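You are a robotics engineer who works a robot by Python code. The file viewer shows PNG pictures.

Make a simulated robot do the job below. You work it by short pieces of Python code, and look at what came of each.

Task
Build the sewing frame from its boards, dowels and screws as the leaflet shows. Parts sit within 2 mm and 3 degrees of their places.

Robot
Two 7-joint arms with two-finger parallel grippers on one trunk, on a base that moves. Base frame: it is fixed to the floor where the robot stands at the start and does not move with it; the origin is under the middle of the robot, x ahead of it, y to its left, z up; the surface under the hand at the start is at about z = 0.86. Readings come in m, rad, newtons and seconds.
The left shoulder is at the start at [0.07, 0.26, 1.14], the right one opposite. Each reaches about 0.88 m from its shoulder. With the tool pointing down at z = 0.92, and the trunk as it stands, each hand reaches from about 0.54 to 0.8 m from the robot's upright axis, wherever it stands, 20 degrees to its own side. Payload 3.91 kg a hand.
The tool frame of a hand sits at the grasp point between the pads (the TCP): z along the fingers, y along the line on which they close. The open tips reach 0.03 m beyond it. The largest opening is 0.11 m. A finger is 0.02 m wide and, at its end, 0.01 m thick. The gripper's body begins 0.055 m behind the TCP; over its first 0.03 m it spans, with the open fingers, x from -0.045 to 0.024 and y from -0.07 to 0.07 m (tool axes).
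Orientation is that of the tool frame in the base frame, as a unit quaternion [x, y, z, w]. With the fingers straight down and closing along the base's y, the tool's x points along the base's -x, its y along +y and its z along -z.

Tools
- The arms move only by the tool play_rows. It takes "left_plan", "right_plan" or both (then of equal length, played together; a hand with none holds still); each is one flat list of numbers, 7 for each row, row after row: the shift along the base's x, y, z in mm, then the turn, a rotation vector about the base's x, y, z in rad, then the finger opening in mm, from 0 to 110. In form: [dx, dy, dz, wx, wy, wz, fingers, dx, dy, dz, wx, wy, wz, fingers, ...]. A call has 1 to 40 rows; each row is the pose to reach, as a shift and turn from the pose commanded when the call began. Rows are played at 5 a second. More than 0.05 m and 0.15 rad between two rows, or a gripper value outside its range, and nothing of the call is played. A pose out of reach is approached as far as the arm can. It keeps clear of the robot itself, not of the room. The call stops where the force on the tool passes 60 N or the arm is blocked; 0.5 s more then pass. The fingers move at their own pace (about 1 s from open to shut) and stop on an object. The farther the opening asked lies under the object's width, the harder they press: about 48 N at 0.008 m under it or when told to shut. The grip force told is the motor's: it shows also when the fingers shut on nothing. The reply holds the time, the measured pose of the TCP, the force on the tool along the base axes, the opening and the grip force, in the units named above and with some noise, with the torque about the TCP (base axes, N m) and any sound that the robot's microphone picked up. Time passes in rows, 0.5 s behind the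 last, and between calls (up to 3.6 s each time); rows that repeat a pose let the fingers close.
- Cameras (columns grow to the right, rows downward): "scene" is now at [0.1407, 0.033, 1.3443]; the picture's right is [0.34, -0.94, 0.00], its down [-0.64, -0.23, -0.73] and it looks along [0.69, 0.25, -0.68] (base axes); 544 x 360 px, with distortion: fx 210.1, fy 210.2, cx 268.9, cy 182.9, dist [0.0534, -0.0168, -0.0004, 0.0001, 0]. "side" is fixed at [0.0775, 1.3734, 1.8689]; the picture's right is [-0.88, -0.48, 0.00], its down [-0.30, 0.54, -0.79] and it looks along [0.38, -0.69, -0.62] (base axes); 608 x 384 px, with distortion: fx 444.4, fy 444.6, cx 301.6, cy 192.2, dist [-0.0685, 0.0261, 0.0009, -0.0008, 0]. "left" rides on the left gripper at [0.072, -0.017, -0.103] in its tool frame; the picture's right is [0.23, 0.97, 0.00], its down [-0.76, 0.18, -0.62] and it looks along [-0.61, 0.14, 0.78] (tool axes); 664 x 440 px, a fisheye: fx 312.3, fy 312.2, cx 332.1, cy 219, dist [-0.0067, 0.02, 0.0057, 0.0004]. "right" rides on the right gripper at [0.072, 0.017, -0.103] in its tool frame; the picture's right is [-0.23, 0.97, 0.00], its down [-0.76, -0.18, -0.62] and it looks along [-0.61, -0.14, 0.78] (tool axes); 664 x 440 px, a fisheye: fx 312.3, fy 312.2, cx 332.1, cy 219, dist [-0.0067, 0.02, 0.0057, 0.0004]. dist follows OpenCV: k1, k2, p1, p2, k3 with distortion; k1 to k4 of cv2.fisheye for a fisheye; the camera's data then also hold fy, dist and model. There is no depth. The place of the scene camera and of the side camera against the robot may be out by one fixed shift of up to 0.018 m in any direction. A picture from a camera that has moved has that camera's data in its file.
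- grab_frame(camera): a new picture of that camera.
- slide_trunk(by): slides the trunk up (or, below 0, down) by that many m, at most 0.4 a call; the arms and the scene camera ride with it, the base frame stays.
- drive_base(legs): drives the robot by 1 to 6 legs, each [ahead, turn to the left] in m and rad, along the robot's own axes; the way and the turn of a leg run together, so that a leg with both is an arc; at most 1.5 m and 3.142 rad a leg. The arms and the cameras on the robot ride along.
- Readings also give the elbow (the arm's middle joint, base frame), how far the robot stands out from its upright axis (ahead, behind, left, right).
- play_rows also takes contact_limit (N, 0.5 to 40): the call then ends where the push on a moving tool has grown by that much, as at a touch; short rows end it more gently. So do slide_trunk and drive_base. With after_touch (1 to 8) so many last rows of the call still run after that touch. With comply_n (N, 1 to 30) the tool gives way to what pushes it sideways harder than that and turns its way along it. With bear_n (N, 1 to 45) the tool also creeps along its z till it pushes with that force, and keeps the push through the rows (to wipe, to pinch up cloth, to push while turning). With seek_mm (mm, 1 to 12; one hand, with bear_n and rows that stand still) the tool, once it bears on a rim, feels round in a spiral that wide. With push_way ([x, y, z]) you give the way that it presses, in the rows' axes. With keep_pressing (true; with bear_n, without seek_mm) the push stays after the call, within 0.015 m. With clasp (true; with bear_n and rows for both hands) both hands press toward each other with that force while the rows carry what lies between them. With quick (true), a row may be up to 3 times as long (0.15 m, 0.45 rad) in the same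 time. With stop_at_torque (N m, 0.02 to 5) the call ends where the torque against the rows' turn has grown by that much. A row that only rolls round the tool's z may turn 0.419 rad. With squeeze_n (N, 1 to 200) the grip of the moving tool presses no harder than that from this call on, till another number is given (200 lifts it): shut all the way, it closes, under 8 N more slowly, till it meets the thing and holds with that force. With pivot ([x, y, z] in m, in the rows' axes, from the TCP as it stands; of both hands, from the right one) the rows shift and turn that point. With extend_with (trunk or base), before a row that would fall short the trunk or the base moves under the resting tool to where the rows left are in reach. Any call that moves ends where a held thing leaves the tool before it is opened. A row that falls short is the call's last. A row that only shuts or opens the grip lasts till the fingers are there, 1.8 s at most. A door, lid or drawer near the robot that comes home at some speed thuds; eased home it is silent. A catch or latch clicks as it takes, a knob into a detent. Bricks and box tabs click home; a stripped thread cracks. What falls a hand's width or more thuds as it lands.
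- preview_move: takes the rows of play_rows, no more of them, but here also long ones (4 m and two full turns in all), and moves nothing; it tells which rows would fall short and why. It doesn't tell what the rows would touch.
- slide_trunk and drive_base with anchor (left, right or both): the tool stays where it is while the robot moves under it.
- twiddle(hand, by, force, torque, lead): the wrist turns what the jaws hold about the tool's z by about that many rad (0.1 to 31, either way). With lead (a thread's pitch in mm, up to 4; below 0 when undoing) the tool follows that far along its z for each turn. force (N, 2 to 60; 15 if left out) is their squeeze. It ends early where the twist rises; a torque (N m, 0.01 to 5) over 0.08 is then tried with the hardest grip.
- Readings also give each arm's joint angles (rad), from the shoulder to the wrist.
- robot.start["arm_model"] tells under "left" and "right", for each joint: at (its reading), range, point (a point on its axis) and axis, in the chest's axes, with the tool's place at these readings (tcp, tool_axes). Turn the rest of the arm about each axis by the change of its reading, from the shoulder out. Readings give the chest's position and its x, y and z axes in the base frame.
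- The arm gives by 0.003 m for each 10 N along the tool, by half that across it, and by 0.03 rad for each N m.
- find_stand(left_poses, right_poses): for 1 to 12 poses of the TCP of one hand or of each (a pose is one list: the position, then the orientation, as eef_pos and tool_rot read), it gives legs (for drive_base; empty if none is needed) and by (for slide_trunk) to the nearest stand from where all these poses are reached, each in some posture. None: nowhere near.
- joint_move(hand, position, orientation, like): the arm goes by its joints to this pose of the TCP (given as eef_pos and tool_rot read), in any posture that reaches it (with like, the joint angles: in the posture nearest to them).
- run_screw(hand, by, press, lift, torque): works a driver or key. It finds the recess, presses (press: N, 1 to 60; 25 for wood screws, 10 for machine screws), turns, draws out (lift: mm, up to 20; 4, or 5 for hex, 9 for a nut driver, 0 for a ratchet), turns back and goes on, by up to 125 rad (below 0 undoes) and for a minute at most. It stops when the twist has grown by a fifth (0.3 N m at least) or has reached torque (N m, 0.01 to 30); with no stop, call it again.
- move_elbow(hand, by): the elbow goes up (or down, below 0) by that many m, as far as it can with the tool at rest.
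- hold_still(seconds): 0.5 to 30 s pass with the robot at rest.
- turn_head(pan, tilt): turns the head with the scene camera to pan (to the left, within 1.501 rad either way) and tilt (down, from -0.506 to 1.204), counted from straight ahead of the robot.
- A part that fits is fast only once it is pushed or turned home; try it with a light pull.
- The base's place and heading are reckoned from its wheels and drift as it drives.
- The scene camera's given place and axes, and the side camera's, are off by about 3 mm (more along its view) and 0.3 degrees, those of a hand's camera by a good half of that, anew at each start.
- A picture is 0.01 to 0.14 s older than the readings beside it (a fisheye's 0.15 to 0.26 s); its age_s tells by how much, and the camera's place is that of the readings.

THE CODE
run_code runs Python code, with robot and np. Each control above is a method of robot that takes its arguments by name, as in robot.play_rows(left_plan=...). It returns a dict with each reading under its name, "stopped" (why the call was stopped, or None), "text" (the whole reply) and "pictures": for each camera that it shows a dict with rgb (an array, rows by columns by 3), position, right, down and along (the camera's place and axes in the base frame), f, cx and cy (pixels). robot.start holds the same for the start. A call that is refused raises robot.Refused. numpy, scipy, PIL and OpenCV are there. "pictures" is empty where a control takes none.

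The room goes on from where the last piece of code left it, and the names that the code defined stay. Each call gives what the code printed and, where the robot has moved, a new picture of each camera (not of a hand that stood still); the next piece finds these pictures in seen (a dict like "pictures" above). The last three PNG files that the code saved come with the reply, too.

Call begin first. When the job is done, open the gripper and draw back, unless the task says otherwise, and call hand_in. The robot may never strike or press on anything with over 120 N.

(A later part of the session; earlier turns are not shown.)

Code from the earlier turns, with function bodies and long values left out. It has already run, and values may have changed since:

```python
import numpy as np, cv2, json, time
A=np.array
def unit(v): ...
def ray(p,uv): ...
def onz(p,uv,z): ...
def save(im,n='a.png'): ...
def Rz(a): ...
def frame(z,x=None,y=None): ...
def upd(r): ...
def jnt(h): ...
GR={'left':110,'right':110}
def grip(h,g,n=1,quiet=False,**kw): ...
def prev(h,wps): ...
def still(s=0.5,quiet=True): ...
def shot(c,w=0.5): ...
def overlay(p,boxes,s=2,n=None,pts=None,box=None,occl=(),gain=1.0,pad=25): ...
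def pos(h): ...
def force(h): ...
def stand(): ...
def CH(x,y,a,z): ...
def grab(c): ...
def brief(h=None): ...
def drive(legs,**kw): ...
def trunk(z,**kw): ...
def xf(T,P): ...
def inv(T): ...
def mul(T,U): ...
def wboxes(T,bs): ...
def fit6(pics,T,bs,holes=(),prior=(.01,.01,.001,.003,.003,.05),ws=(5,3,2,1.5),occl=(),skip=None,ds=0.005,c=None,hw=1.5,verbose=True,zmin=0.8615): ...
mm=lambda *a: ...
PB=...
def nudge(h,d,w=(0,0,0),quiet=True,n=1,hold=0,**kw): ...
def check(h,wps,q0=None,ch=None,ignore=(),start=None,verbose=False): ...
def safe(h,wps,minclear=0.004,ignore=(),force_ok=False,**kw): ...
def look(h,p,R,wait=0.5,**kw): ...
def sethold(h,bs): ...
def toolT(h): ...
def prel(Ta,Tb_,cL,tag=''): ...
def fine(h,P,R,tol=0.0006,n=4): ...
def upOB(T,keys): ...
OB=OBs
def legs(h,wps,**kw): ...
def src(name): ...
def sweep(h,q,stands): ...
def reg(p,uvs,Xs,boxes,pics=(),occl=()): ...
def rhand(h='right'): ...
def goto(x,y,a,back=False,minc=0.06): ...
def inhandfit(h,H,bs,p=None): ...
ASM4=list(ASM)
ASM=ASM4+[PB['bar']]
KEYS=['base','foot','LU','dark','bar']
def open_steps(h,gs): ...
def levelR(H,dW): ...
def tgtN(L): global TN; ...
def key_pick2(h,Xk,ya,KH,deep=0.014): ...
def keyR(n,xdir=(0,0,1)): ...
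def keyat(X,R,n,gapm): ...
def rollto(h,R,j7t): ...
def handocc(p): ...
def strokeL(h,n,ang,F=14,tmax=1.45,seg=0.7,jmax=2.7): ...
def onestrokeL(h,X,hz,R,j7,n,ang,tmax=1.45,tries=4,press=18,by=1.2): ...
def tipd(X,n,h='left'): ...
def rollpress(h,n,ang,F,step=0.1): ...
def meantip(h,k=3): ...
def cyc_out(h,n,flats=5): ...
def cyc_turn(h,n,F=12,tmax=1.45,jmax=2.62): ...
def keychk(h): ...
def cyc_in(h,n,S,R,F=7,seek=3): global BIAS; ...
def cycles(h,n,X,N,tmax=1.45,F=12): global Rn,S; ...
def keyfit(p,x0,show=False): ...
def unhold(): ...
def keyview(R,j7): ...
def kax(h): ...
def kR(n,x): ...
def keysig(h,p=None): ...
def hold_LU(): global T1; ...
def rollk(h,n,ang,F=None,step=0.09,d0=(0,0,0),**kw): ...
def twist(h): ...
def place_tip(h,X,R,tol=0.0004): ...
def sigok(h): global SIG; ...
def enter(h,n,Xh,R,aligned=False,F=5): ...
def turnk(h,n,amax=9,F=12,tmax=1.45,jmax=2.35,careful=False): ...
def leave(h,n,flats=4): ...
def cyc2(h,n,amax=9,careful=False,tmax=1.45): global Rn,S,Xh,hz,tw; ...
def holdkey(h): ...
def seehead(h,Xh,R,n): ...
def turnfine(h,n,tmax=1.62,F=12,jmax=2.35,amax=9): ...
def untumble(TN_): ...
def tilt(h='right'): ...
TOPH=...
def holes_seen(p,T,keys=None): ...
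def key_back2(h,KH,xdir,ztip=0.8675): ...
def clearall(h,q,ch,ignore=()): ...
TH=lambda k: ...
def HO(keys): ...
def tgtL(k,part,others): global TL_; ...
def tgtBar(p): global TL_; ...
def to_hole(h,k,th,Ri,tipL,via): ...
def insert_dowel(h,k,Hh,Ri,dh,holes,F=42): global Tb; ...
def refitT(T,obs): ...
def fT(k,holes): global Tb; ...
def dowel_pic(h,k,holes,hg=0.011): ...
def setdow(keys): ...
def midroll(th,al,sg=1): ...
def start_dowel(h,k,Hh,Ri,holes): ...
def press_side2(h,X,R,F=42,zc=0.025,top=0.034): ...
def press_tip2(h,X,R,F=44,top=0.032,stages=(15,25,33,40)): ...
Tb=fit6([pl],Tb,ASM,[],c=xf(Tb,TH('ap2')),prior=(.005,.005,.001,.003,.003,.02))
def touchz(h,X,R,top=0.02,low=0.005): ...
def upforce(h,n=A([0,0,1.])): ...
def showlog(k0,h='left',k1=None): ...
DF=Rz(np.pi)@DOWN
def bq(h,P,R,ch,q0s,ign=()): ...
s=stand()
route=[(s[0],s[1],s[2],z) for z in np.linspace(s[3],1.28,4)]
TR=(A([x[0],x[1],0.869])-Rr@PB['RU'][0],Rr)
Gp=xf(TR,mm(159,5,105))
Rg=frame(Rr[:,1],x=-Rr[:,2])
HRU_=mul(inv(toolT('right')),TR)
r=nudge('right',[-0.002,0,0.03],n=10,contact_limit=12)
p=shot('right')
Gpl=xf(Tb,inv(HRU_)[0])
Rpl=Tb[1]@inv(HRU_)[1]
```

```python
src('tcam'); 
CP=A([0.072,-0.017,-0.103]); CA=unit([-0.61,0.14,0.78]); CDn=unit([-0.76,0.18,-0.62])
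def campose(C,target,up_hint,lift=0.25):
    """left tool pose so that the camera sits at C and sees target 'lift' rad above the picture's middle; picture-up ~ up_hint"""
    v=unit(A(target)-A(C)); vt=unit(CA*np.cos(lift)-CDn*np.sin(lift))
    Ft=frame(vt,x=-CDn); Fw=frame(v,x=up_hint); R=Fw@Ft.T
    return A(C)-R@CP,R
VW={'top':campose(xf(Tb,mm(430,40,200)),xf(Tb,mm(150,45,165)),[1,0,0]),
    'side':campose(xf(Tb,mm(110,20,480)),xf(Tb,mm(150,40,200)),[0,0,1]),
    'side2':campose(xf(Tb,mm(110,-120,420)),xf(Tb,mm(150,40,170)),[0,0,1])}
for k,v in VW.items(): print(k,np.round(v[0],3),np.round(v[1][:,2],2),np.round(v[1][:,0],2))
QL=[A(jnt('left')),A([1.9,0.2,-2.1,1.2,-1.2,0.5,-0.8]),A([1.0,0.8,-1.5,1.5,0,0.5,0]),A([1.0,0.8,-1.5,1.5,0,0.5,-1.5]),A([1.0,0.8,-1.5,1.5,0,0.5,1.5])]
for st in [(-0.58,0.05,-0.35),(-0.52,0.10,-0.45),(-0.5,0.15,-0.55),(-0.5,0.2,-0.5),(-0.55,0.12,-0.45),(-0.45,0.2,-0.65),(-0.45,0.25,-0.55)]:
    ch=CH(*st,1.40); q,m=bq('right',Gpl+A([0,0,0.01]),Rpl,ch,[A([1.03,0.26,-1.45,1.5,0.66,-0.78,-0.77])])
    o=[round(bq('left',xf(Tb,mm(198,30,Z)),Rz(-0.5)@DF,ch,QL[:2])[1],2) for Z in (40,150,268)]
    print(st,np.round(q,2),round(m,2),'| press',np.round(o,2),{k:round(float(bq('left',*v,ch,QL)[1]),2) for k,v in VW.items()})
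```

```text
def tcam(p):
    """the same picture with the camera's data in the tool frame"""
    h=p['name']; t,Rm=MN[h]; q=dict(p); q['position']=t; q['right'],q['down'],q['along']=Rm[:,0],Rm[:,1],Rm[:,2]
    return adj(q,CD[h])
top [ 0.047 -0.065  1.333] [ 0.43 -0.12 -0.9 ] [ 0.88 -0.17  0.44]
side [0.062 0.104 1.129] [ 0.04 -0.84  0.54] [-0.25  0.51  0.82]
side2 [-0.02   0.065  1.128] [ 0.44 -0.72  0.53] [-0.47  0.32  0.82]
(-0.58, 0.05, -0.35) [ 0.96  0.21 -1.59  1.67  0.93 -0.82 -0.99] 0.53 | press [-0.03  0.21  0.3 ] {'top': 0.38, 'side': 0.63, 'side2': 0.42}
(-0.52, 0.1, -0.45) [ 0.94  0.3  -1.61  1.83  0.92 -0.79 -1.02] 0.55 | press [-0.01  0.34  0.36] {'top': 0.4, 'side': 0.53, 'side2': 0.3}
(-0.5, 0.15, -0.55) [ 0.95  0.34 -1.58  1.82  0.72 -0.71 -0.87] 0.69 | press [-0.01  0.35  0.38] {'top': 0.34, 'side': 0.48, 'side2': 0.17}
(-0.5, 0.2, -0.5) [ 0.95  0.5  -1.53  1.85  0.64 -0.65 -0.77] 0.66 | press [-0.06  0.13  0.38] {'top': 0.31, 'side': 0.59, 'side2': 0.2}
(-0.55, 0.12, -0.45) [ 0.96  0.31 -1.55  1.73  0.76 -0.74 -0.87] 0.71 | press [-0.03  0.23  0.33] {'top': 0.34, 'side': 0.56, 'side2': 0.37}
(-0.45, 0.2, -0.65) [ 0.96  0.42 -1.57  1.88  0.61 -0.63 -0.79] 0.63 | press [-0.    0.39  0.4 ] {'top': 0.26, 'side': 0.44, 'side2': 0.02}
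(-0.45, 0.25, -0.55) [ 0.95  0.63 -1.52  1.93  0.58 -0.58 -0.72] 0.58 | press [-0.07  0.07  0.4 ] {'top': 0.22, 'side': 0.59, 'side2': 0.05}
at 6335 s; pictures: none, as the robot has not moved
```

```python
Pc=A([-0.09,-0.84,1.33]); print(check('right',[(Pc,Rg)]))
legs('right',[(Pc,Rg)]); brief('right')
print(pos('left'))
goto(-0.53,0.08,-0.48,minc=0.05)
brief('right'); brief('left')
```

```text
{'clear': 0.255, 'part': 'body', 'what': 'table', 'err': 0.0, 'elbow': 1.287, 'q': array([ 1.09,  1.13, -1.52,  2.4 ,  0.98, -1.05, -0.93]), 'tight': []}
right p [-0.0928 -0.8376  1.3327] z [ 1.    -0.014 -0.001] x [-0.014 -1.    -0.003] gap 0.0177 47.9 F [ 0.6 -0.4 -3.9] T [-0.27  0.23 -0.03] j [ 1.07  1.13 -1.49  2.41  0.97 -1.05 -0.94]
[-0.2208 -0.0982  1.308 ]
[[0.0, 1.38], [0.59, 0.0], [0.0, -1.85]] ((0.215, 'body', 'bar', array([-0.53,  0.08, -0.48,  1.4 ])), (0.035, 'upper', 'dow', array([-0.53,  0.08,  0.75,  1.4 ])))
Traceback (most recent call last):
  File "code468", line 4, in <module>
    goto(-0.53,0.08,-0.48,minc=0.05)
    ~~~~^^^^^^^^^^^^^^^^^^^^^^^^^^^^
  File "code308", line 7, in goto
    assert min(sw[0][0],sw[1][0])>minc
           ^^^^^^^^^^^^^^^^^^^^^^^^^^^
AssertionError
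at 6337 s; pictures: scene, right, side
```

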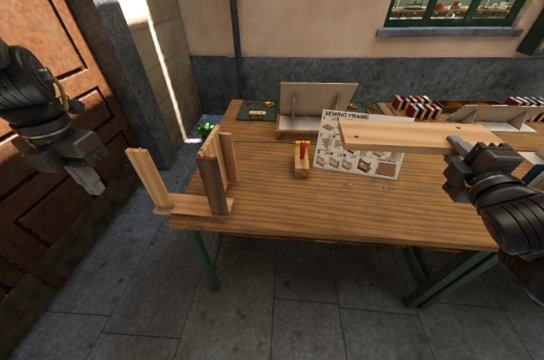

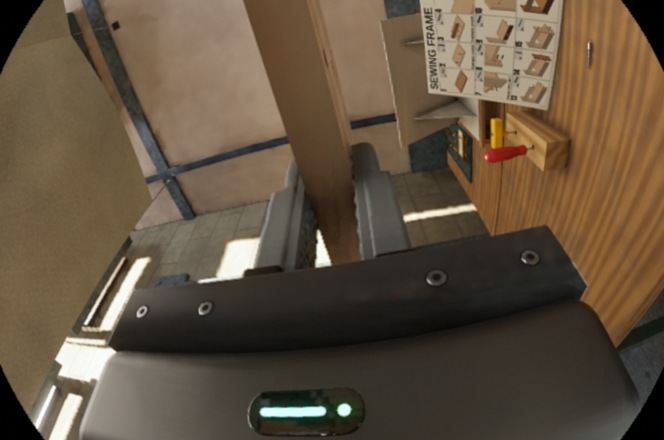

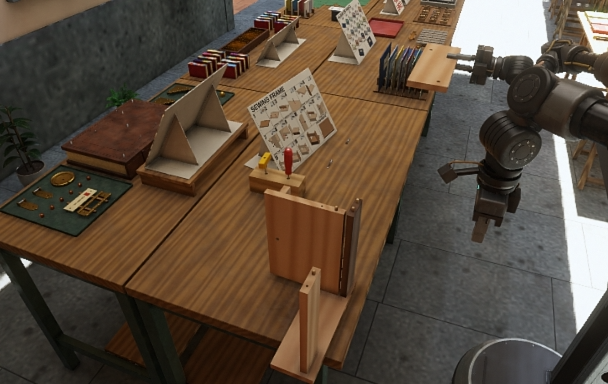

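```python
goto(-0.68,0.158,-0.48,minc=0.08)
s=stand(); route=[(s[0]+t*np.cos(s[2]),s[1]+t*np.sin(s[2]),s[2],s[3]) for t in np.linspace(0,0.17,6)]
print(sweep('left',A(jnt('left')),route),sweep('right',A(jnt('right')),route))
drive([[0.165,0]]); brief('right'); brief('left')
```

```text
[[0.0, 1.64], [0.65, 0.0], [0.0, -2.1]] ((0.291, 'camera', 'dark', array([-0.65, -0.49, -0.01,  1.4 ])), (0.075, 'upper', 'dow', array([-0.65, -0.49,  1.62,  1.4 ])))
Traceback (most recent call last):
  File "code469", line 1, in <module>
    goto(-0.68,0.158,-0.48,minc=0.08)
    ~~~~^^^^^^^^^^^^^^^^^^^^^^^^^^^^^
  File "code308", line 7, in goto
    assert min(sw[0][0],sw[1][0])>minc
           ^^^^^^^^^^^^^^^^^^^^^^^^^^^
AssertionError
at 6337 s; pictures: none, as the robot has not moved
```

```python
drive([[-0.08,0]])
goto(-0.70,0.168,-0.48,minc=0.08)
s=stand(); route=[(s[0]+t*np.cos(s[2]),s[1]+t*np.sin(s[2]),s[2],s[3]) for t in np.linspace(0,0.19,6)]
sw=sweep('left',A(jnt('left')),route),sweep('right',A(jnt('right')),route); print(sw); assert min(sw[0][0],sw[1][0])>0.06
drive([[0.185,0]]); brief('right'); brief('left')
```

```text
stand [-0.7254 -0.4931 -0.0128  1.3997] None
[[0.0, 1.55], [0.66, 0.0], [0.0, -2.01]] ((0.335, 'camera', 'bar', array([-0.7 ,  0.17, -0.48,  1.4 ])), (0.094, 'upper', 'bar', array([-0.7 ,  0.17,  1.09,  1.4 ])))
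stand [-0.7376  0.1668 -0.4665  1.3996] None
((0.229, 'body', 'bar', array([-0.57,  0.08, -0.47,  1.4 ])), (0.17, 'held', 'dow', array([-0.57,  0.08, -0.47,  1.4 ])))
stand [-0.574   0.0836 -0.4648  1.3999] None
right p [-0.2282 -0.4663  1.3323] z [ 0.893 -0.451  0.003] x [-0.451 -0.893 -0.005] gap 0.0177 47.8 F [-0.3  0.7 -3.9] T [-0.09  0.37  0.02] j [ 1.06  1.13 -1.48  2.41  0.99 -1.05 -0.96]
left p [-0.0181  0.2552  1.31  ] z [-0.001  0.002 -1.   ] x [ 0.892 -0.453 -0.002] gap 0.0002 0.0 F [-0.3  0.3  0.2] T [-0.01 -0.03 -0.01] j [ 2.54  0.92 -2.32  2.09 -1.38  0.5  -0.57]
at 6353 s; pictures: scene, right, left, side
```

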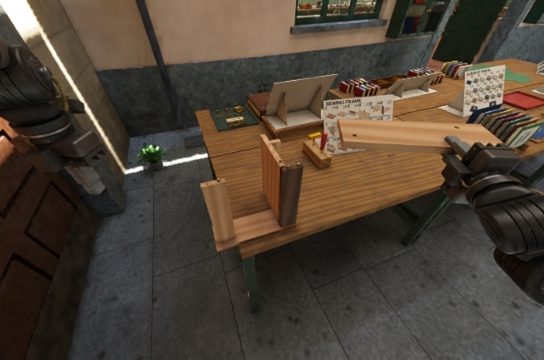

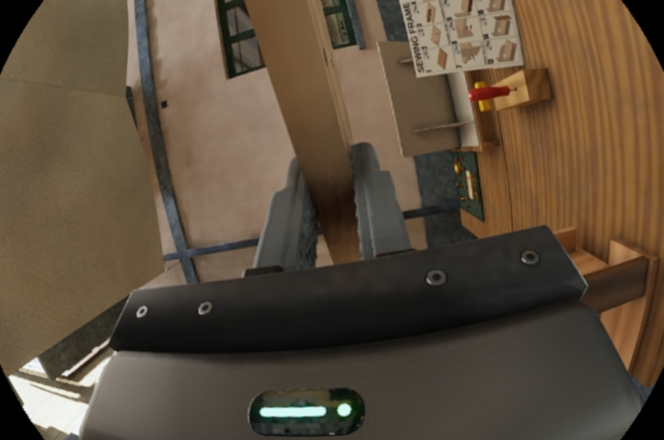

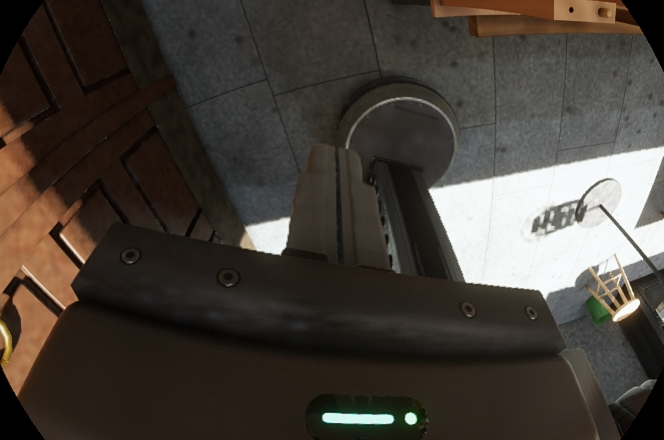

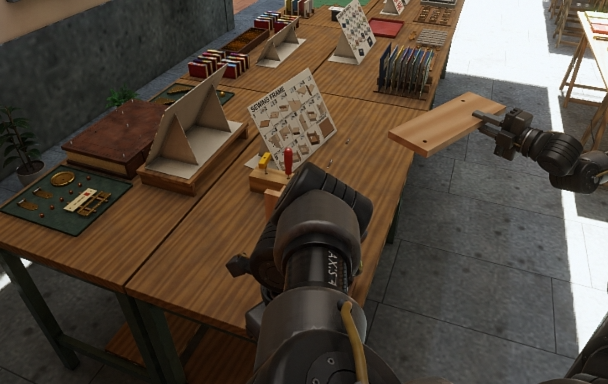

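```python
print(check('left',[VW['top']]))
pA_=look('left',*VW['top']); brief('left')
save(overlay(pA_,wboxes(Tb,ASM4)+OB['table'],s=2,box=(0,0,664,440)),'a.png'); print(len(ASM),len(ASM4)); src('refitT'); src('setdow'); src('upOB')
```

```text
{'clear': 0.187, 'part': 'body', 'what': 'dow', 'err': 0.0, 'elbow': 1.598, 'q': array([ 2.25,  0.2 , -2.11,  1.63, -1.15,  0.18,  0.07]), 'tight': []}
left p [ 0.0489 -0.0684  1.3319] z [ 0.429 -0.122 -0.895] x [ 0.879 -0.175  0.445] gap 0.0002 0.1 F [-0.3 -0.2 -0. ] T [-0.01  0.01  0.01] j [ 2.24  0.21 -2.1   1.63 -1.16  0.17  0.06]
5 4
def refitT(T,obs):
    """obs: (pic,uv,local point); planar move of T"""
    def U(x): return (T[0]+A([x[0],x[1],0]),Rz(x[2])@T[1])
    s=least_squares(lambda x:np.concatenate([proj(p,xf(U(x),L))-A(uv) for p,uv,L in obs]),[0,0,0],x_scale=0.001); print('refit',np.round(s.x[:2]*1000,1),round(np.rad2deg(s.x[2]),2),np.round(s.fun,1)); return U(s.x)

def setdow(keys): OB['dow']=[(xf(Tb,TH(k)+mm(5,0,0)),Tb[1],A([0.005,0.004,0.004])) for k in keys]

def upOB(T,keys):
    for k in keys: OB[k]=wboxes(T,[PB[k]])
at 6356 s; pictures: scene, right, left, side, a.png
```

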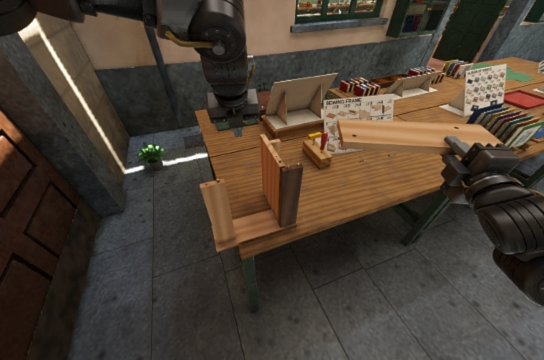

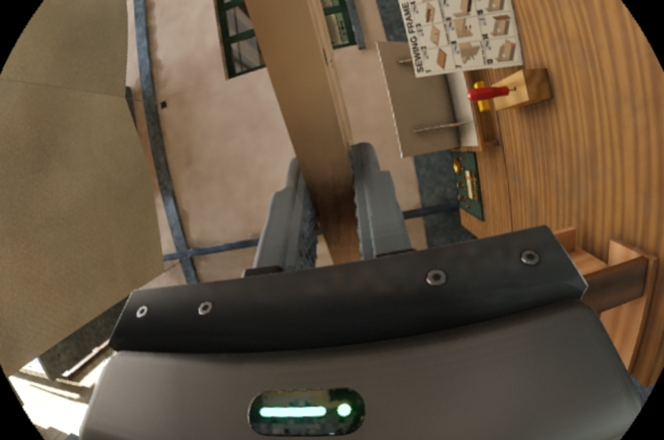

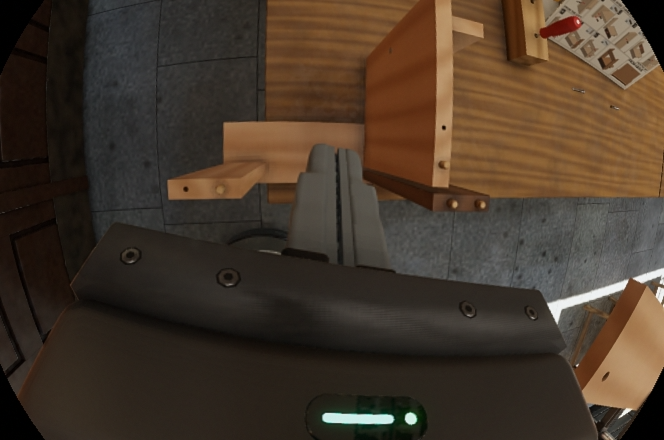

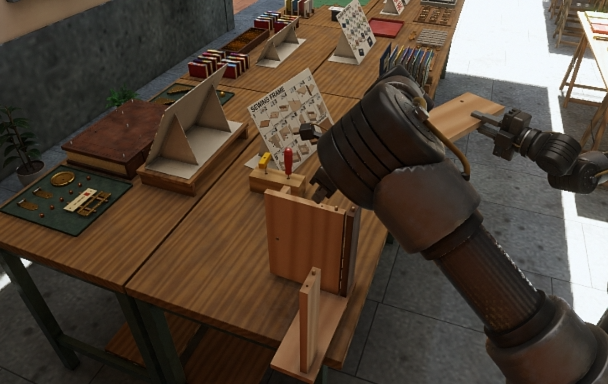

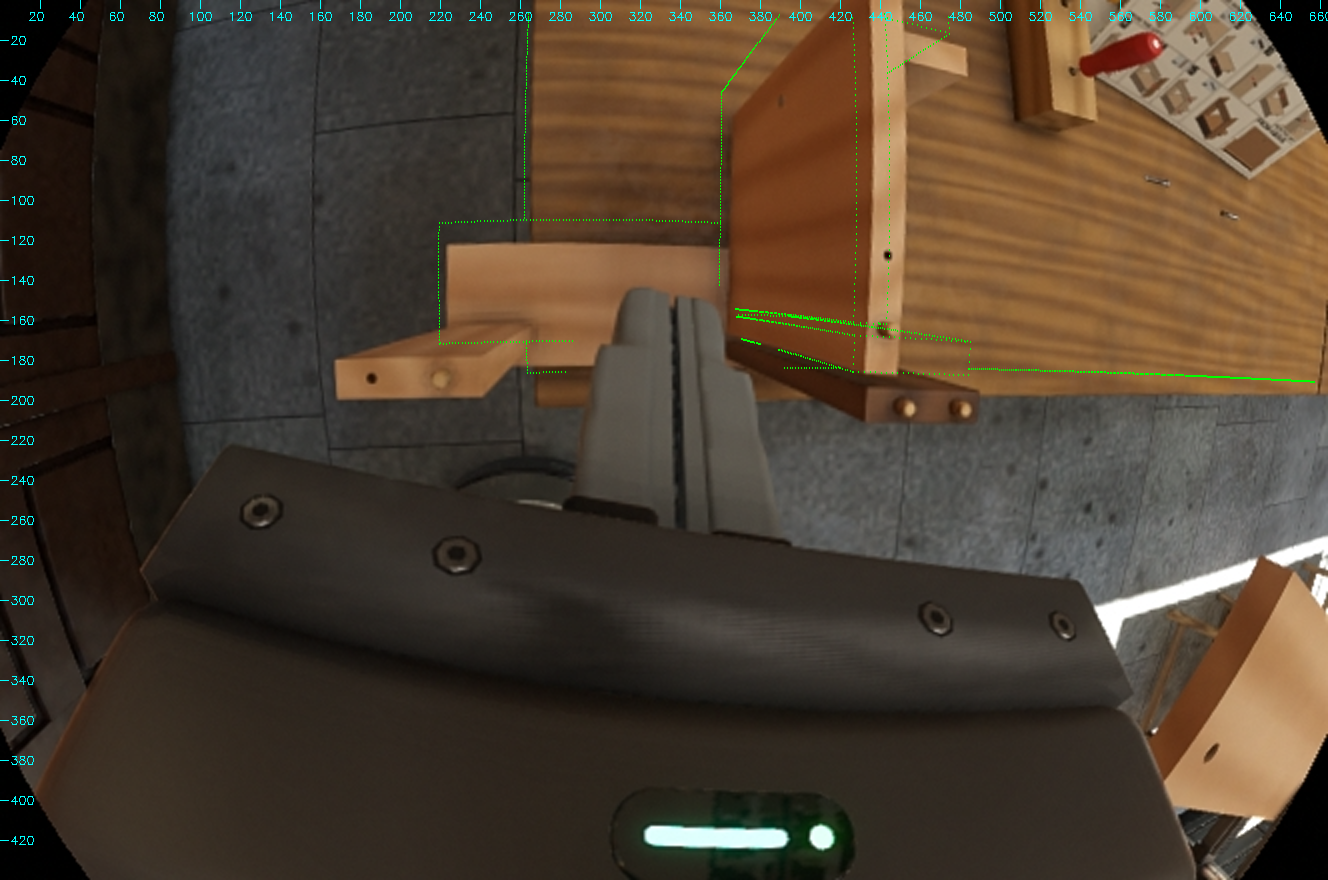

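```python
grip('left',110,2,quiet=True); pA_=shot('left')
Tn=refitT(Tb,[(pA_,(185.5,189),TH('barscr')),(pA_,(443.7,127.5),TH('bscr')),(pA_,(223,122),mm(-150,112,330))])
reg(pA_,[(268,203)],[[0,0,0.86]],OB['table'],occl=rhand('left')+wboxes(Tn,ASM))
Tb=refitT(Tb,[(pA_,(185.5,189),TH('barscr')),(pA_,(443.7,127.5),TH('bscr')),(pA_,(223,122),mm(-150,112,330))])
Tb=fit6([pA_],Tb,ASM,HO(['bscr','barscr']),c=xf(Tb,mm(150,50,150)),prior=(.003,.003,.001,.004,.004,.02),occl=rhand('left'),ws=(4,3,2,1.5))
print(Tb); upOB(Tb,KEYS); setdow(['ap1','ap2','base','bar'])
save(overlay(pA_,wboxes(Tb,ASM)+OB['table']+OB['block'],s=2,box=(100,0,664,300)),'a.png')
```

```text
refit [-25.3  -4.8] -0.42 [-0.2  0.   0.  -0.1  0.5  0.1]
coarse [-34.6  -5.4   0. ] 0.0
n [213] med 0.21 in 0.94
[ 0.0005 -0.0047  0.0085]
stand [-0.5352  0.0964 -0.4731  1.3995]
refit [6.8 5.1] -0.91 [-0.2  0.   0.  -0.1  0.5  0.1]
fit n [608] med 0.16 in 0.96 d [ 0.1 -2.8 -0.9] [-0.16  0.03 -0.1 ]
(array([ 0.0329, -0.2474,  1.0267]), array([[ 0.0002,  0.9993,  0.0366],
       [ 0.0054, -0.0366,  0.9993],
       [ 1.    ,  0.    , -0.0054]]))
at 6359 s; pictures: scene, left, side, a.png
```

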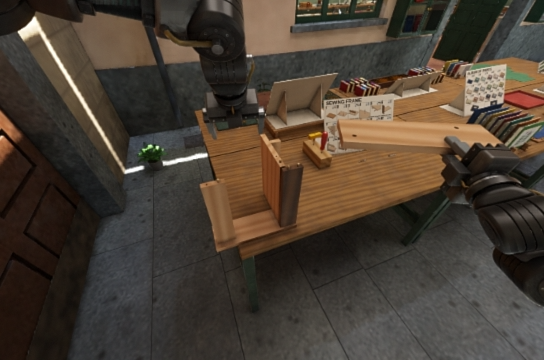

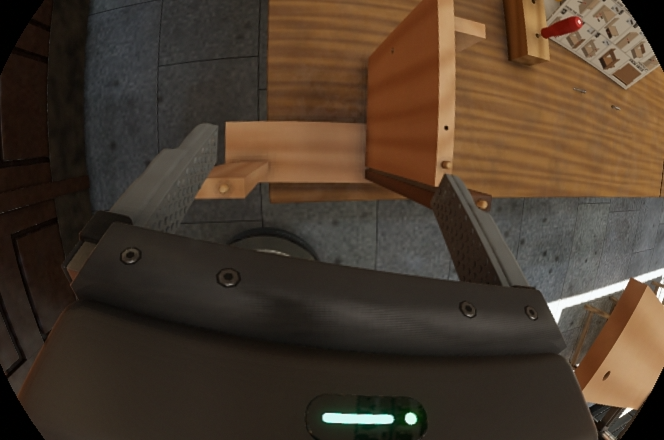

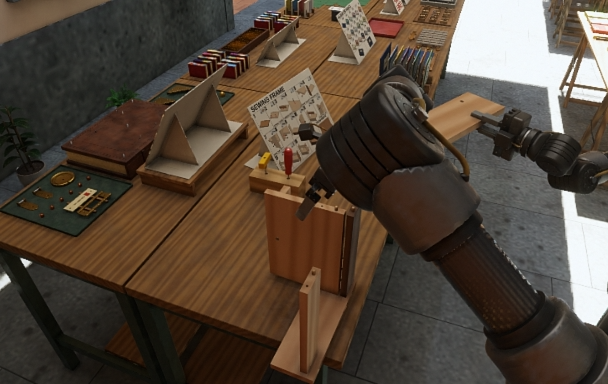

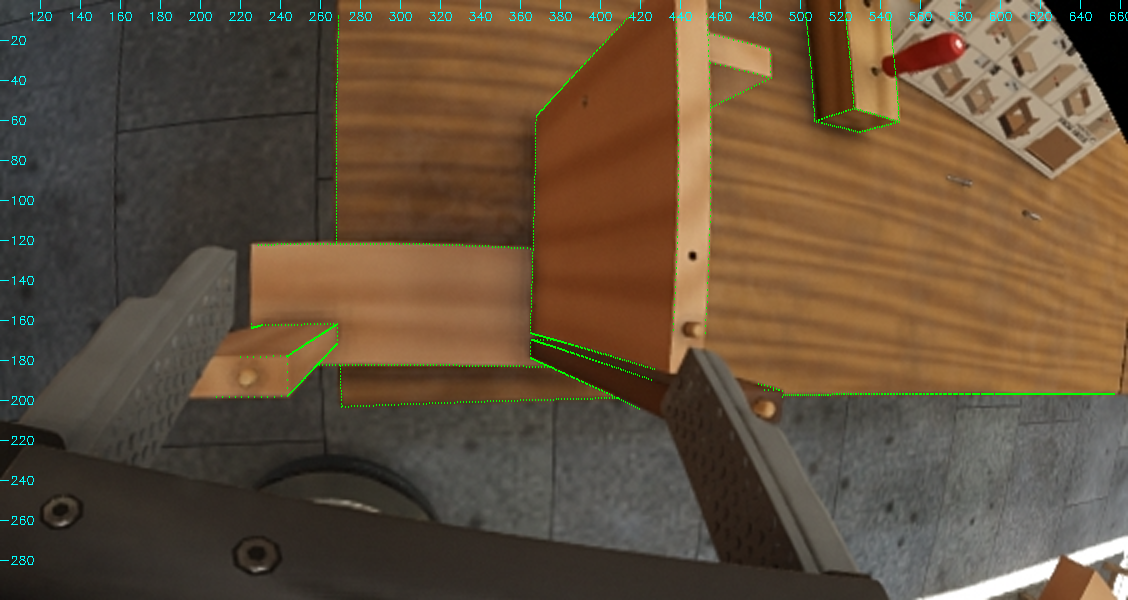

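```python
def flatT(T,L=mm(150,50,150)):
    """the same pose, standing exactly upright"""
    y=T[1][:,1].copy(); y[2]=0; y=unit(y); R=np.stack([[0,0,1.],y,np.cross([0,0,1.],y)],1); return (xf(T,L)-R@L,R)
Tb=flatT(Tb); print(Tb); upOB(Tb,KEYS); setdow(['ap1','ap2','base','bar'])
VS=campose(xf(Tb,mm(50,75,540)),xf(Tb,mm(170,40,170)),[0,0,1],lift=0.33); print(np.round(VS[0],3),np.round(VS[1][:,2],2))
mid=campose(xf(Tb,mm(330,40,540)),xf(Tb,mm(150,40,200)),[0.6,0,1],lift=0.33)
print(check('left',[mid,VS]),prev('left',[mid,VS]))
def RUtool(d=(0,0,0)): 
    T=(xf(Tb,A(d,float)),Tb[1]); return mul(T,inv(HRU_))
W=[(A([-0.08,-0.33,1.33]),Rz(-0.2)@Rg),RUtool(mm(90,0,0))]; print(check('right',W),prev('right',W))
```

```text
(array([ 0.0329, -0.2466,  1.0259]), array([[ 0.    ,  0.9993,  0.0366],
       [ 0.    , -0.0366,  0.9993],
       [ 1.    ,  0.    , -0.    ]]))
[0.111 0.165 1.08 ] [-0.11 -0.78  0.61]
{'clear': 0.107, 'part': 'body', 'what': 'bar', 'err': 0.0, 'elbow': 1.102, 'q': array([ 0.49,  0.41, -0.46,  0.59,  0.92,  1.87, -1.43]), 'tight': [(5, 0.01)]} every row is in reach
{'clear': 0.066, 'part': 'body', 'what': 'dark', 'err': 0.0, 'elbow': 1.234, 'q': array([ 1.12,  0.24, -1.57,  1.84,  0.78, -0.97, -0.89]), 'tight': []} every row is in reach
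at 6359 s; pictures: scene, side
```

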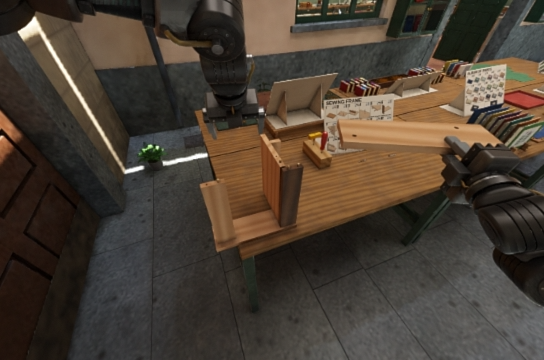

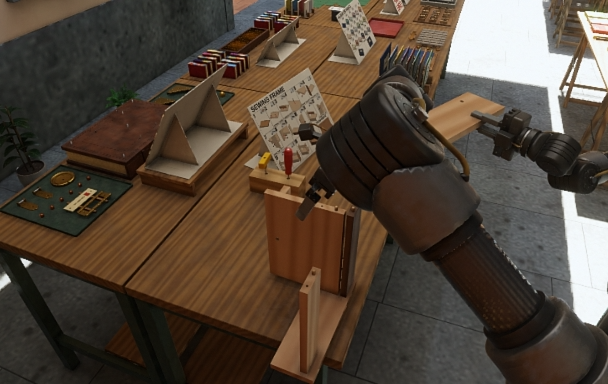

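```python
for uh in ([0,0,-1],[1,0,-1],[1,0,0],[-1,0,0],[-1,0,-1],[1,0,1]):
    VS=campose(xf(Tb,mm(60,60,560)),xf(Tb,mm(170,40,170)),uh,lift=0.33)
    mid=campose(xf(Tb,mm(330,40,560)),xf(Tb,mm(150,40,200)),A(uh)+A([0.5,0,0]),lift=0.33)
    print(uh,np.round(VS[0],3),np.round(VS[1][:,2],2),check('left',[mid,VS]),prev('left',[mid,VS])[:40])
```

```text
[0, 0, -1] [0.104 0.203 1.152] [-0.08 -0.99 -0.07] {'clear': 0.179, 'part': 'body', 'what': 'dow', 'err': 0.0, 'elbow': 1.342, 'q': array([ 1.26,  1.24, -2.02,  1.52,  0.55,  0.89,  1.15]), 'tight': []} every row is in reach
[1, 0, -1] [0.079 0.203 1.142] [ 0.16 -0.99  0.03] {'clear': 0.172, 'part': 'body', 'what': 'bar', 'err': 0.0, 'elbow': 1.343, 'q': array([ 1.32,  1.24, -2.36,  1.7 ,  0.94,  0.54,  0.36]), 'tight': []} every row is in reach
[1, 0, 0] [0.068 0.197 1.119] [ 0.26 -0.93  0.27] {'clear': 0.153, 'part': 'body', 'what': 'bar', 'err': 0.0, 'elbow': 1.277, 'q': array([ 1.05,  1.04, -2.36,  1.53,  1.45,  0.41, -0.28]), 'tight': [(3, 0.03), (5, 0.01)]} every row is in reach
[-1, 0, 0] [0.138 0.191 1.119] [-0.42 -0.88  0.24] {'clear': 0.12, 'part': 'body', 'what': 'bar', 'err': 0.0346, 'elbow': 1.173, 'q': array([ 0.72,  0.62, -0.85,  0.54,  0.89,  2.  , -2.99]), 'tight': [(3, 0.01), (6, 0.01), (7, 0.01)]} left hand would fall short: row 1, 2 (ro
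[-1, 0, -1] [0.129 0.198 1.142] [-0.32 -0.95  0.02] {'clear': 0.182, 'part': 'body', 'what': 'dow', 'err': 0.0, 'elbow': 1.281, 'q': array([ 0.93,  1.07, -1.36,  1.17, -0.07,  1.36,  1.56]), 'tight': []} every row is in reach
[1, 0, 1] [0.078 0.19  1.096] [ 0.16 -0.86  0.49] {'clear': 0.137, 'part': 'body', 'what': 'bar', 'err': 0.0, 'elbow': 1.166, 'q': array([ 0.52,  0.86, -1.52,  1.14,  1.46,  0.8 , -0.74]), 'tight': [(3, 0.06), (5, 0.01)]} every row is in reach
at 6359 s; pictures: scene, side
```

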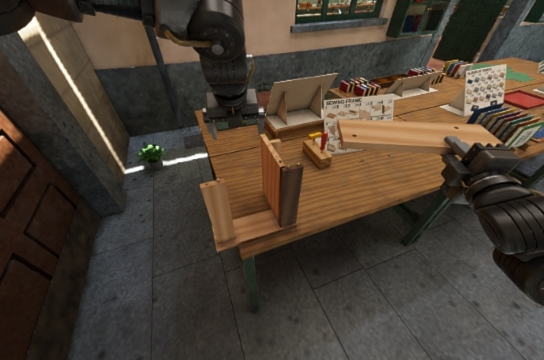

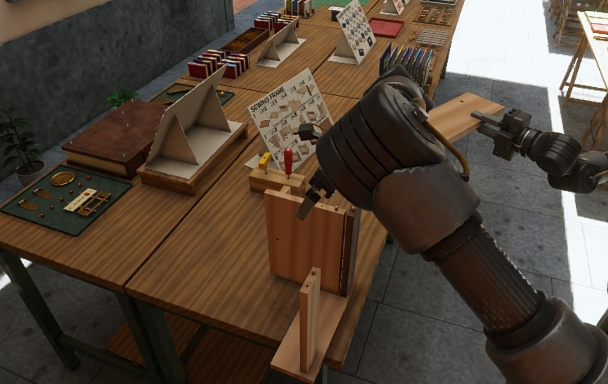

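```python
uh=[0.15,0,-1]
VS=campose(xf(Tb,mm(60,70,520)),xf(Tb,mm(180,40,170)),uh,lift=0.30)
MID=campose(xf(Tb,mm(330,40,560)),xf(Tb,mm(150,40,200)),[0.7,0,-1],lift=0.33)
legs('left',[MID,VS]); brief('left')
legs('right',W); brief('right')
pS=shot('left'); pR=grab('right')
Th=mul(toolT('right'),HRU_)
save(overlay(pS,wboxes(Th,[PB['RU']])+wboxes(Tb,ASM),s=3,box=(200,0,520,280)),'a.png')
```

```text
left p [0.1033 0.1678 1.1531] z [-0.062 -0.997 -0.041] x [ 0.373  0.015 -0.928] gap 0.11 0.2 F [ 0.5 -0.9  0.6] T [-0.03 -0.01  0.01] j [ 1.21  1.18 -1.97  1.54  0.56  0.81  0.99]
right p [ 0.0401 -0.1447  1.2748] z [ 1.    -0.022  0.002] x [-0.022 -1.     0.002] gap 0.0177 48.2 F [-0.2 -0.5 -5.3] T [-0.28  0.25  0.03] j [ 1.11  0.25 -1.57  1.84  0.77 -0.96 -0.88]
at 6369 s; pictures: scene, right, left, side, a.png
```

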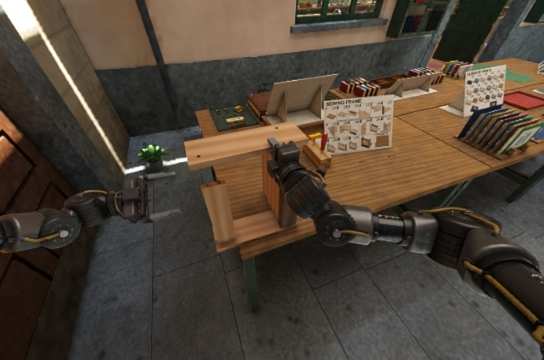

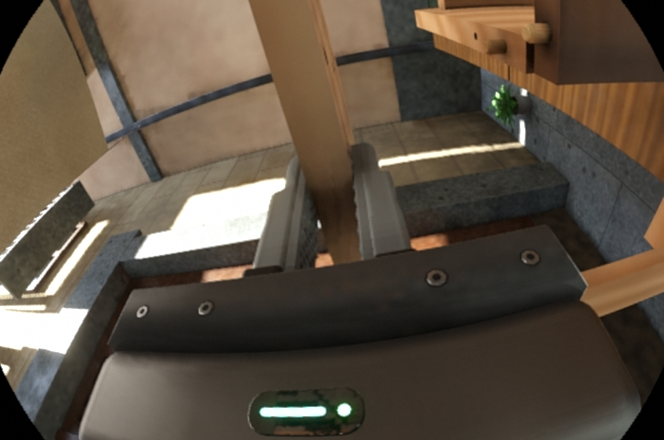

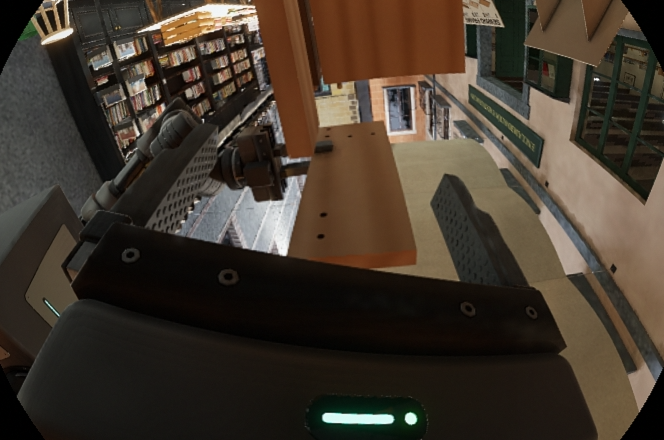

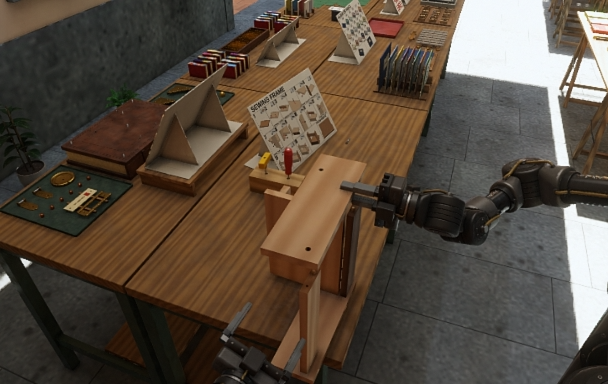

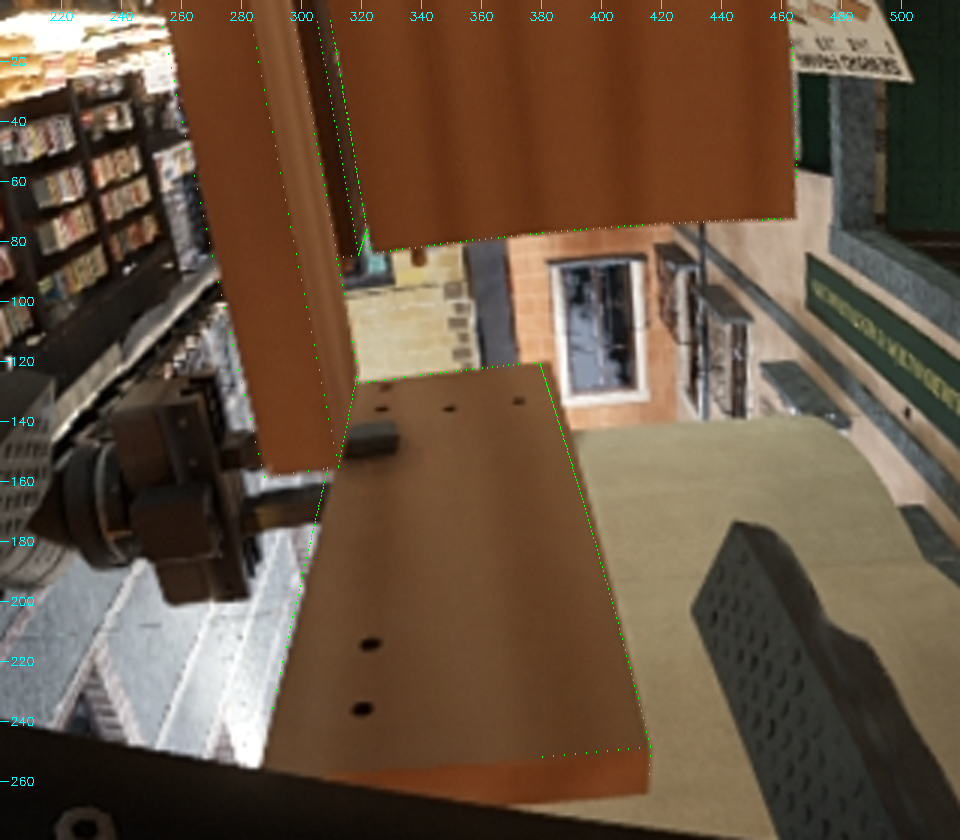

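```python
src('rim'); src('holes_seen')
oc=rhand('left')+rhand('right')
Ta=fit6([pS],Th,[PB['RU']],c=xf(Th,mm(150,50,150)),prior=(.003,.003,.002,.01,.01,.02),occl=oc+wboxes(Tb,ASM),ws=(4,3,2,1.5),ds=0.003)
def onplane(p,uv,T,X=0.15):
    a=onz(p,uv,1.5); o=p['position']; Ti=inv(T); o=xf(Ti,o); a=xf(Ti,a); t=(X-o[0])/(a[0]-o[0]); return o+t*(a-o)
g=pS['rgb'].astype(float).sum(2)
for k,uv in {'ap1':(328,129),'ap2':(327,136),'base':(349.5,136),'bscr':(372.5,133.5),'bar':(323.5,214.5),'barscr':(320.5,236)}.items():
    x0,y0=int(round(uv[0])),int(round(uv[1])); w=g[y0-3:y0+4,x0-6:x0+7]; d=np.clip(np.median(w)-w-8,0,None)
    yy,xx=np.mgrid[y0-3:y0+4,x0-6:x0+7]; c=((xx*d).sum()/d.sum(),(yy*d).sum()/d.sum())
    print(k,np.round(c,1),np.round(onplane(pS,c,Ta)*1000,1),TOPH[k])
```

```text
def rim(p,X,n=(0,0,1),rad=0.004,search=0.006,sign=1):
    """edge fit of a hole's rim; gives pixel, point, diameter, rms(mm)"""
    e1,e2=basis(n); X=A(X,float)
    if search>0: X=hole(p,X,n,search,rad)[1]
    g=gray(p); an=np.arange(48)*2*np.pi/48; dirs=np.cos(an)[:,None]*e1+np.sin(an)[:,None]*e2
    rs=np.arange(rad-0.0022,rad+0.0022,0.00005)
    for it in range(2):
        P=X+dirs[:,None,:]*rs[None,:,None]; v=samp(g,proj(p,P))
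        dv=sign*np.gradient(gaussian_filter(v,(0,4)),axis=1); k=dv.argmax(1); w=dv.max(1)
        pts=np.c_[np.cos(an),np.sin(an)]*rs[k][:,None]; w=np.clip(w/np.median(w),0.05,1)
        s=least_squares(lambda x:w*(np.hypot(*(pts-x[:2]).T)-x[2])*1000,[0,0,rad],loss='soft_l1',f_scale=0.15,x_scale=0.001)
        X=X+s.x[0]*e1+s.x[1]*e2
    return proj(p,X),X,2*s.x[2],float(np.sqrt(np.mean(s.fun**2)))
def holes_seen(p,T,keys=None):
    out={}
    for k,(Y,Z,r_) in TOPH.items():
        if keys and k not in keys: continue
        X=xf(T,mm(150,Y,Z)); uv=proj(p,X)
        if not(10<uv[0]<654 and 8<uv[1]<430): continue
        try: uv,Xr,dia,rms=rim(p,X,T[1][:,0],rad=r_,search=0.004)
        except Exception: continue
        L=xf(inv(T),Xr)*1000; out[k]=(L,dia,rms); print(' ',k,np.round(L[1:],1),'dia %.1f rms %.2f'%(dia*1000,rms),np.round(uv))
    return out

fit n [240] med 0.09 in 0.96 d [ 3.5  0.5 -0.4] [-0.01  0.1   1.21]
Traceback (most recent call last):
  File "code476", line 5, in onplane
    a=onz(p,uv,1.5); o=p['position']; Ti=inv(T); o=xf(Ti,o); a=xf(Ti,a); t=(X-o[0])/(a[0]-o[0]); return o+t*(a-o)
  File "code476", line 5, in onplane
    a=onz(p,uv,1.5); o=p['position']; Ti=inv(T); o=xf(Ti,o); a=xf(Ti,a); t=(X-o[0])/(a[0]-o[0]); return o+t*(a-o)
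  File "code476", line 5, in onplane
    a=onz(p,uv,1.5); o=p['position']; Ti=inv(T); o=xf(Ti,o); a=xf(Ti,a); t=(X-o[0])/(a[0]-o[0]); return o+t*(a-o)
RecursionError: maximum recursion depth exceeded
at 6369 s; pictures: none, as the robot has not moved
```

```python
import linecache,re
src('src'); src('onz')
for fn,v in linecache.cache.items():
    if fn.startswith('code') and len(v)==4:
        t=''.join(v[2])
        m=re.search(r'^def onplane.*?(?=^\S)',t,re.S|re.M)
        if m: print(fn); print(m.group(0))
```

```text
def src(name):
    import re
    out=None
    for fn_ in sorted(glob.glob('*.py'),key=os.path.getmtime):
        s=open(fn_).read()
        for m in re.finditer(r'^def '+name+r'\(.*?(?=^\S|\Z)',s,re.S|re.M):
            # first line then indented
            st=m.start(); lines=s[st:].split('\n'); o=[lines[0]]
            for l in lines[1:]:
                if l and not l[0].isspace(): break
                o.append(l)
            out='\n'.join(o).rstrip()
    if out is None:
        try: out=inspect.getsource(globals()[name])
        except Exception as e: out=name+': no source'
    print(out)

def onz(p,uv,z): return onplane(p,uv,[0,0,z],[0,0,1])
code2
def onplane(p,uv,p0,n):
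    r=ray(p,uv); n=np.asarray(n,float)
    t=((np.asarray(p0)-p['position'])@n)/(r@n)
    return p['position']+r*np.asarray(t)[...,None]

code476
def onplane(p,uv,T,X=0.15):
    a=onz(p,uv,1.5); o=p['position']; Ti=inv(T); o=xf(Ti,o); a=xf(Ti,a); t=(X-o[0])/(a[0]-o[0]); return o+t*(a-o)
at 6369 s; pictures: none, as the robot has not moved
```

```python
def onplane(p,uv,p0,n):
    r=ray(p,uv); n=np.asarray(n,float)
    t=((np.asarray(p0)-p['position'])@n)/(r@n)
    return p['position']+r*np.asarray(t)[...,None]
def onface(p,uv,T,X=0.15): return xf(inv(T),onplane(p,uv,xf(T,A([X,0,0])),T[1][:,0]))
for k,uv in {'ap1':(328,129),'ap2':(327,136),'base':(349.5,136),'bscr':(372.5,133.5),'bar':(323.5,214.5),'barscr':(320.5,236)}.items():
    x0,y0=int(round(uv[0])),int(round(uv[1])); w=g[y0-3:y0+4,x0-6:x0+7]; d=np.clip(np.median(w)-w-8,0,None)
    yy,xx=np.mgrid[y0-3:y0+4,x0-6:x0+7]; c=((xx*d).sum()/d.sum(),(yy*d).sum()/d.sum())
    print(k,np.round(c,1),np.round(onface(pS,A(c),Ta)*1000,1),TOPH[k])
prel(Th,Ta,mm(150,50,150),'RU vs hand model')
```

```text
ap1 [328.2 128.7] [150.   16.8  16. ] (16.8, 14.0, 0.004)
ap2 [326.8 136.1] [150.   16.9  50.9] (16.9, 48.4, 0.004)
base [349.6 135.8] [150.   53.7  61.4] (54.2, 61.1, 0.0037)
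bscr [372.2 133.4] [150.   89.2  61.3] (90, 61.1, 0.0022)
bar [323.1 214.4] [150.   28.8 268. ] (28.8, 267.6, 0.0038)
barscr [320.4 236. ] [150.   29.1 301.9] (28.9, 301.6, 0.0023)
RU vs hand model off [ 3.45  0.54 -0.44] turn deg [-0.01  0.1   1.21]
at 6369 s; pictures: none, as the robot has not moved
```

```python
HRU_=mul(inv(toolT('right')),Ta); 
# keep the grip's physical constraint: board midplane at the TCP
print(np.round(xf(inv(HRU_),np.zeros(3))*1000,1))
sethold('right',wboxes(HRU_,[PB['RU']]))
P,R=RUtool(mm(40,0,0)); safe('right',[(P,R)],quiet=True,step=0.01,contact_limit=4)
P,R=RUtool(mm(25,0,0)); safe('right',[(P,R)],quiet=True,step=0.004,contact_limit=4); fine('right',P,R,n=2); brief('right')
VS=campose(xf(Tb,mm(135,60,500)),xf(Tb,mm(150,45,170)),uh,lift=0.30)
VT=campose(xf(Tb,mm(440,110,190)),xf(Tb,mm(160,50,170)),[1,0,0],lift=0.30)
OB['RUh']=wboxes(mul(toolT('right'),HRU_),[PB['RU']])+rhand()
print(check('left',[VS]),check('left',[VS,MID,VT]))
pS=look('left',*VS); pR=grab('right'); Th=mul(toolT('right'),HRU_)
save(overlay(pS,wboxes(Th,[PB['RU']])+wboxes(Tb,ASM),s=3,box=(200,0,520,280)),'a.png')
save(overlay(pR,wboxes(Th,[PB['RU']])+wboxes(Tb,ASM),s=4,box=(240,0,500,160),occl=rhand()),'b.png')
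```

```text
[159.   -0.5 104.7]
right p [ 0.0358 -0.1418  1.21  ] z [ 0.998 -0.055  0.003] x [-0.055 -0.998 -0.003] gap 0.0177 48.3 F [ 0.2 -0.3 -4.6] T [-0.26  0.26 -0.02] j [ 1.01  0.22 -1.66  1.74  0.93 -0.84 -0.96]
{'clear': 0.094, 'part': 'body', 'what': 'RUh', 'err': 0.0, 'elbow': 1.359, 'q': array([ 1.62,  1.23, -2.09,  1.81,  0.03,  0.5 ,  0.88]), 'tight': []} {'clear': 0.094, 'part': 'body', 'what': 'RUh', 'err': 0.0, 'elbow': 1.359, 'q': array([ 2.25,  0.1 , -2.24,  1.28, -1.14,  0.64, -0.18]), 'tight': []}
at 6375 s; pictures: scene, right, left, side, a.png, b.png
```

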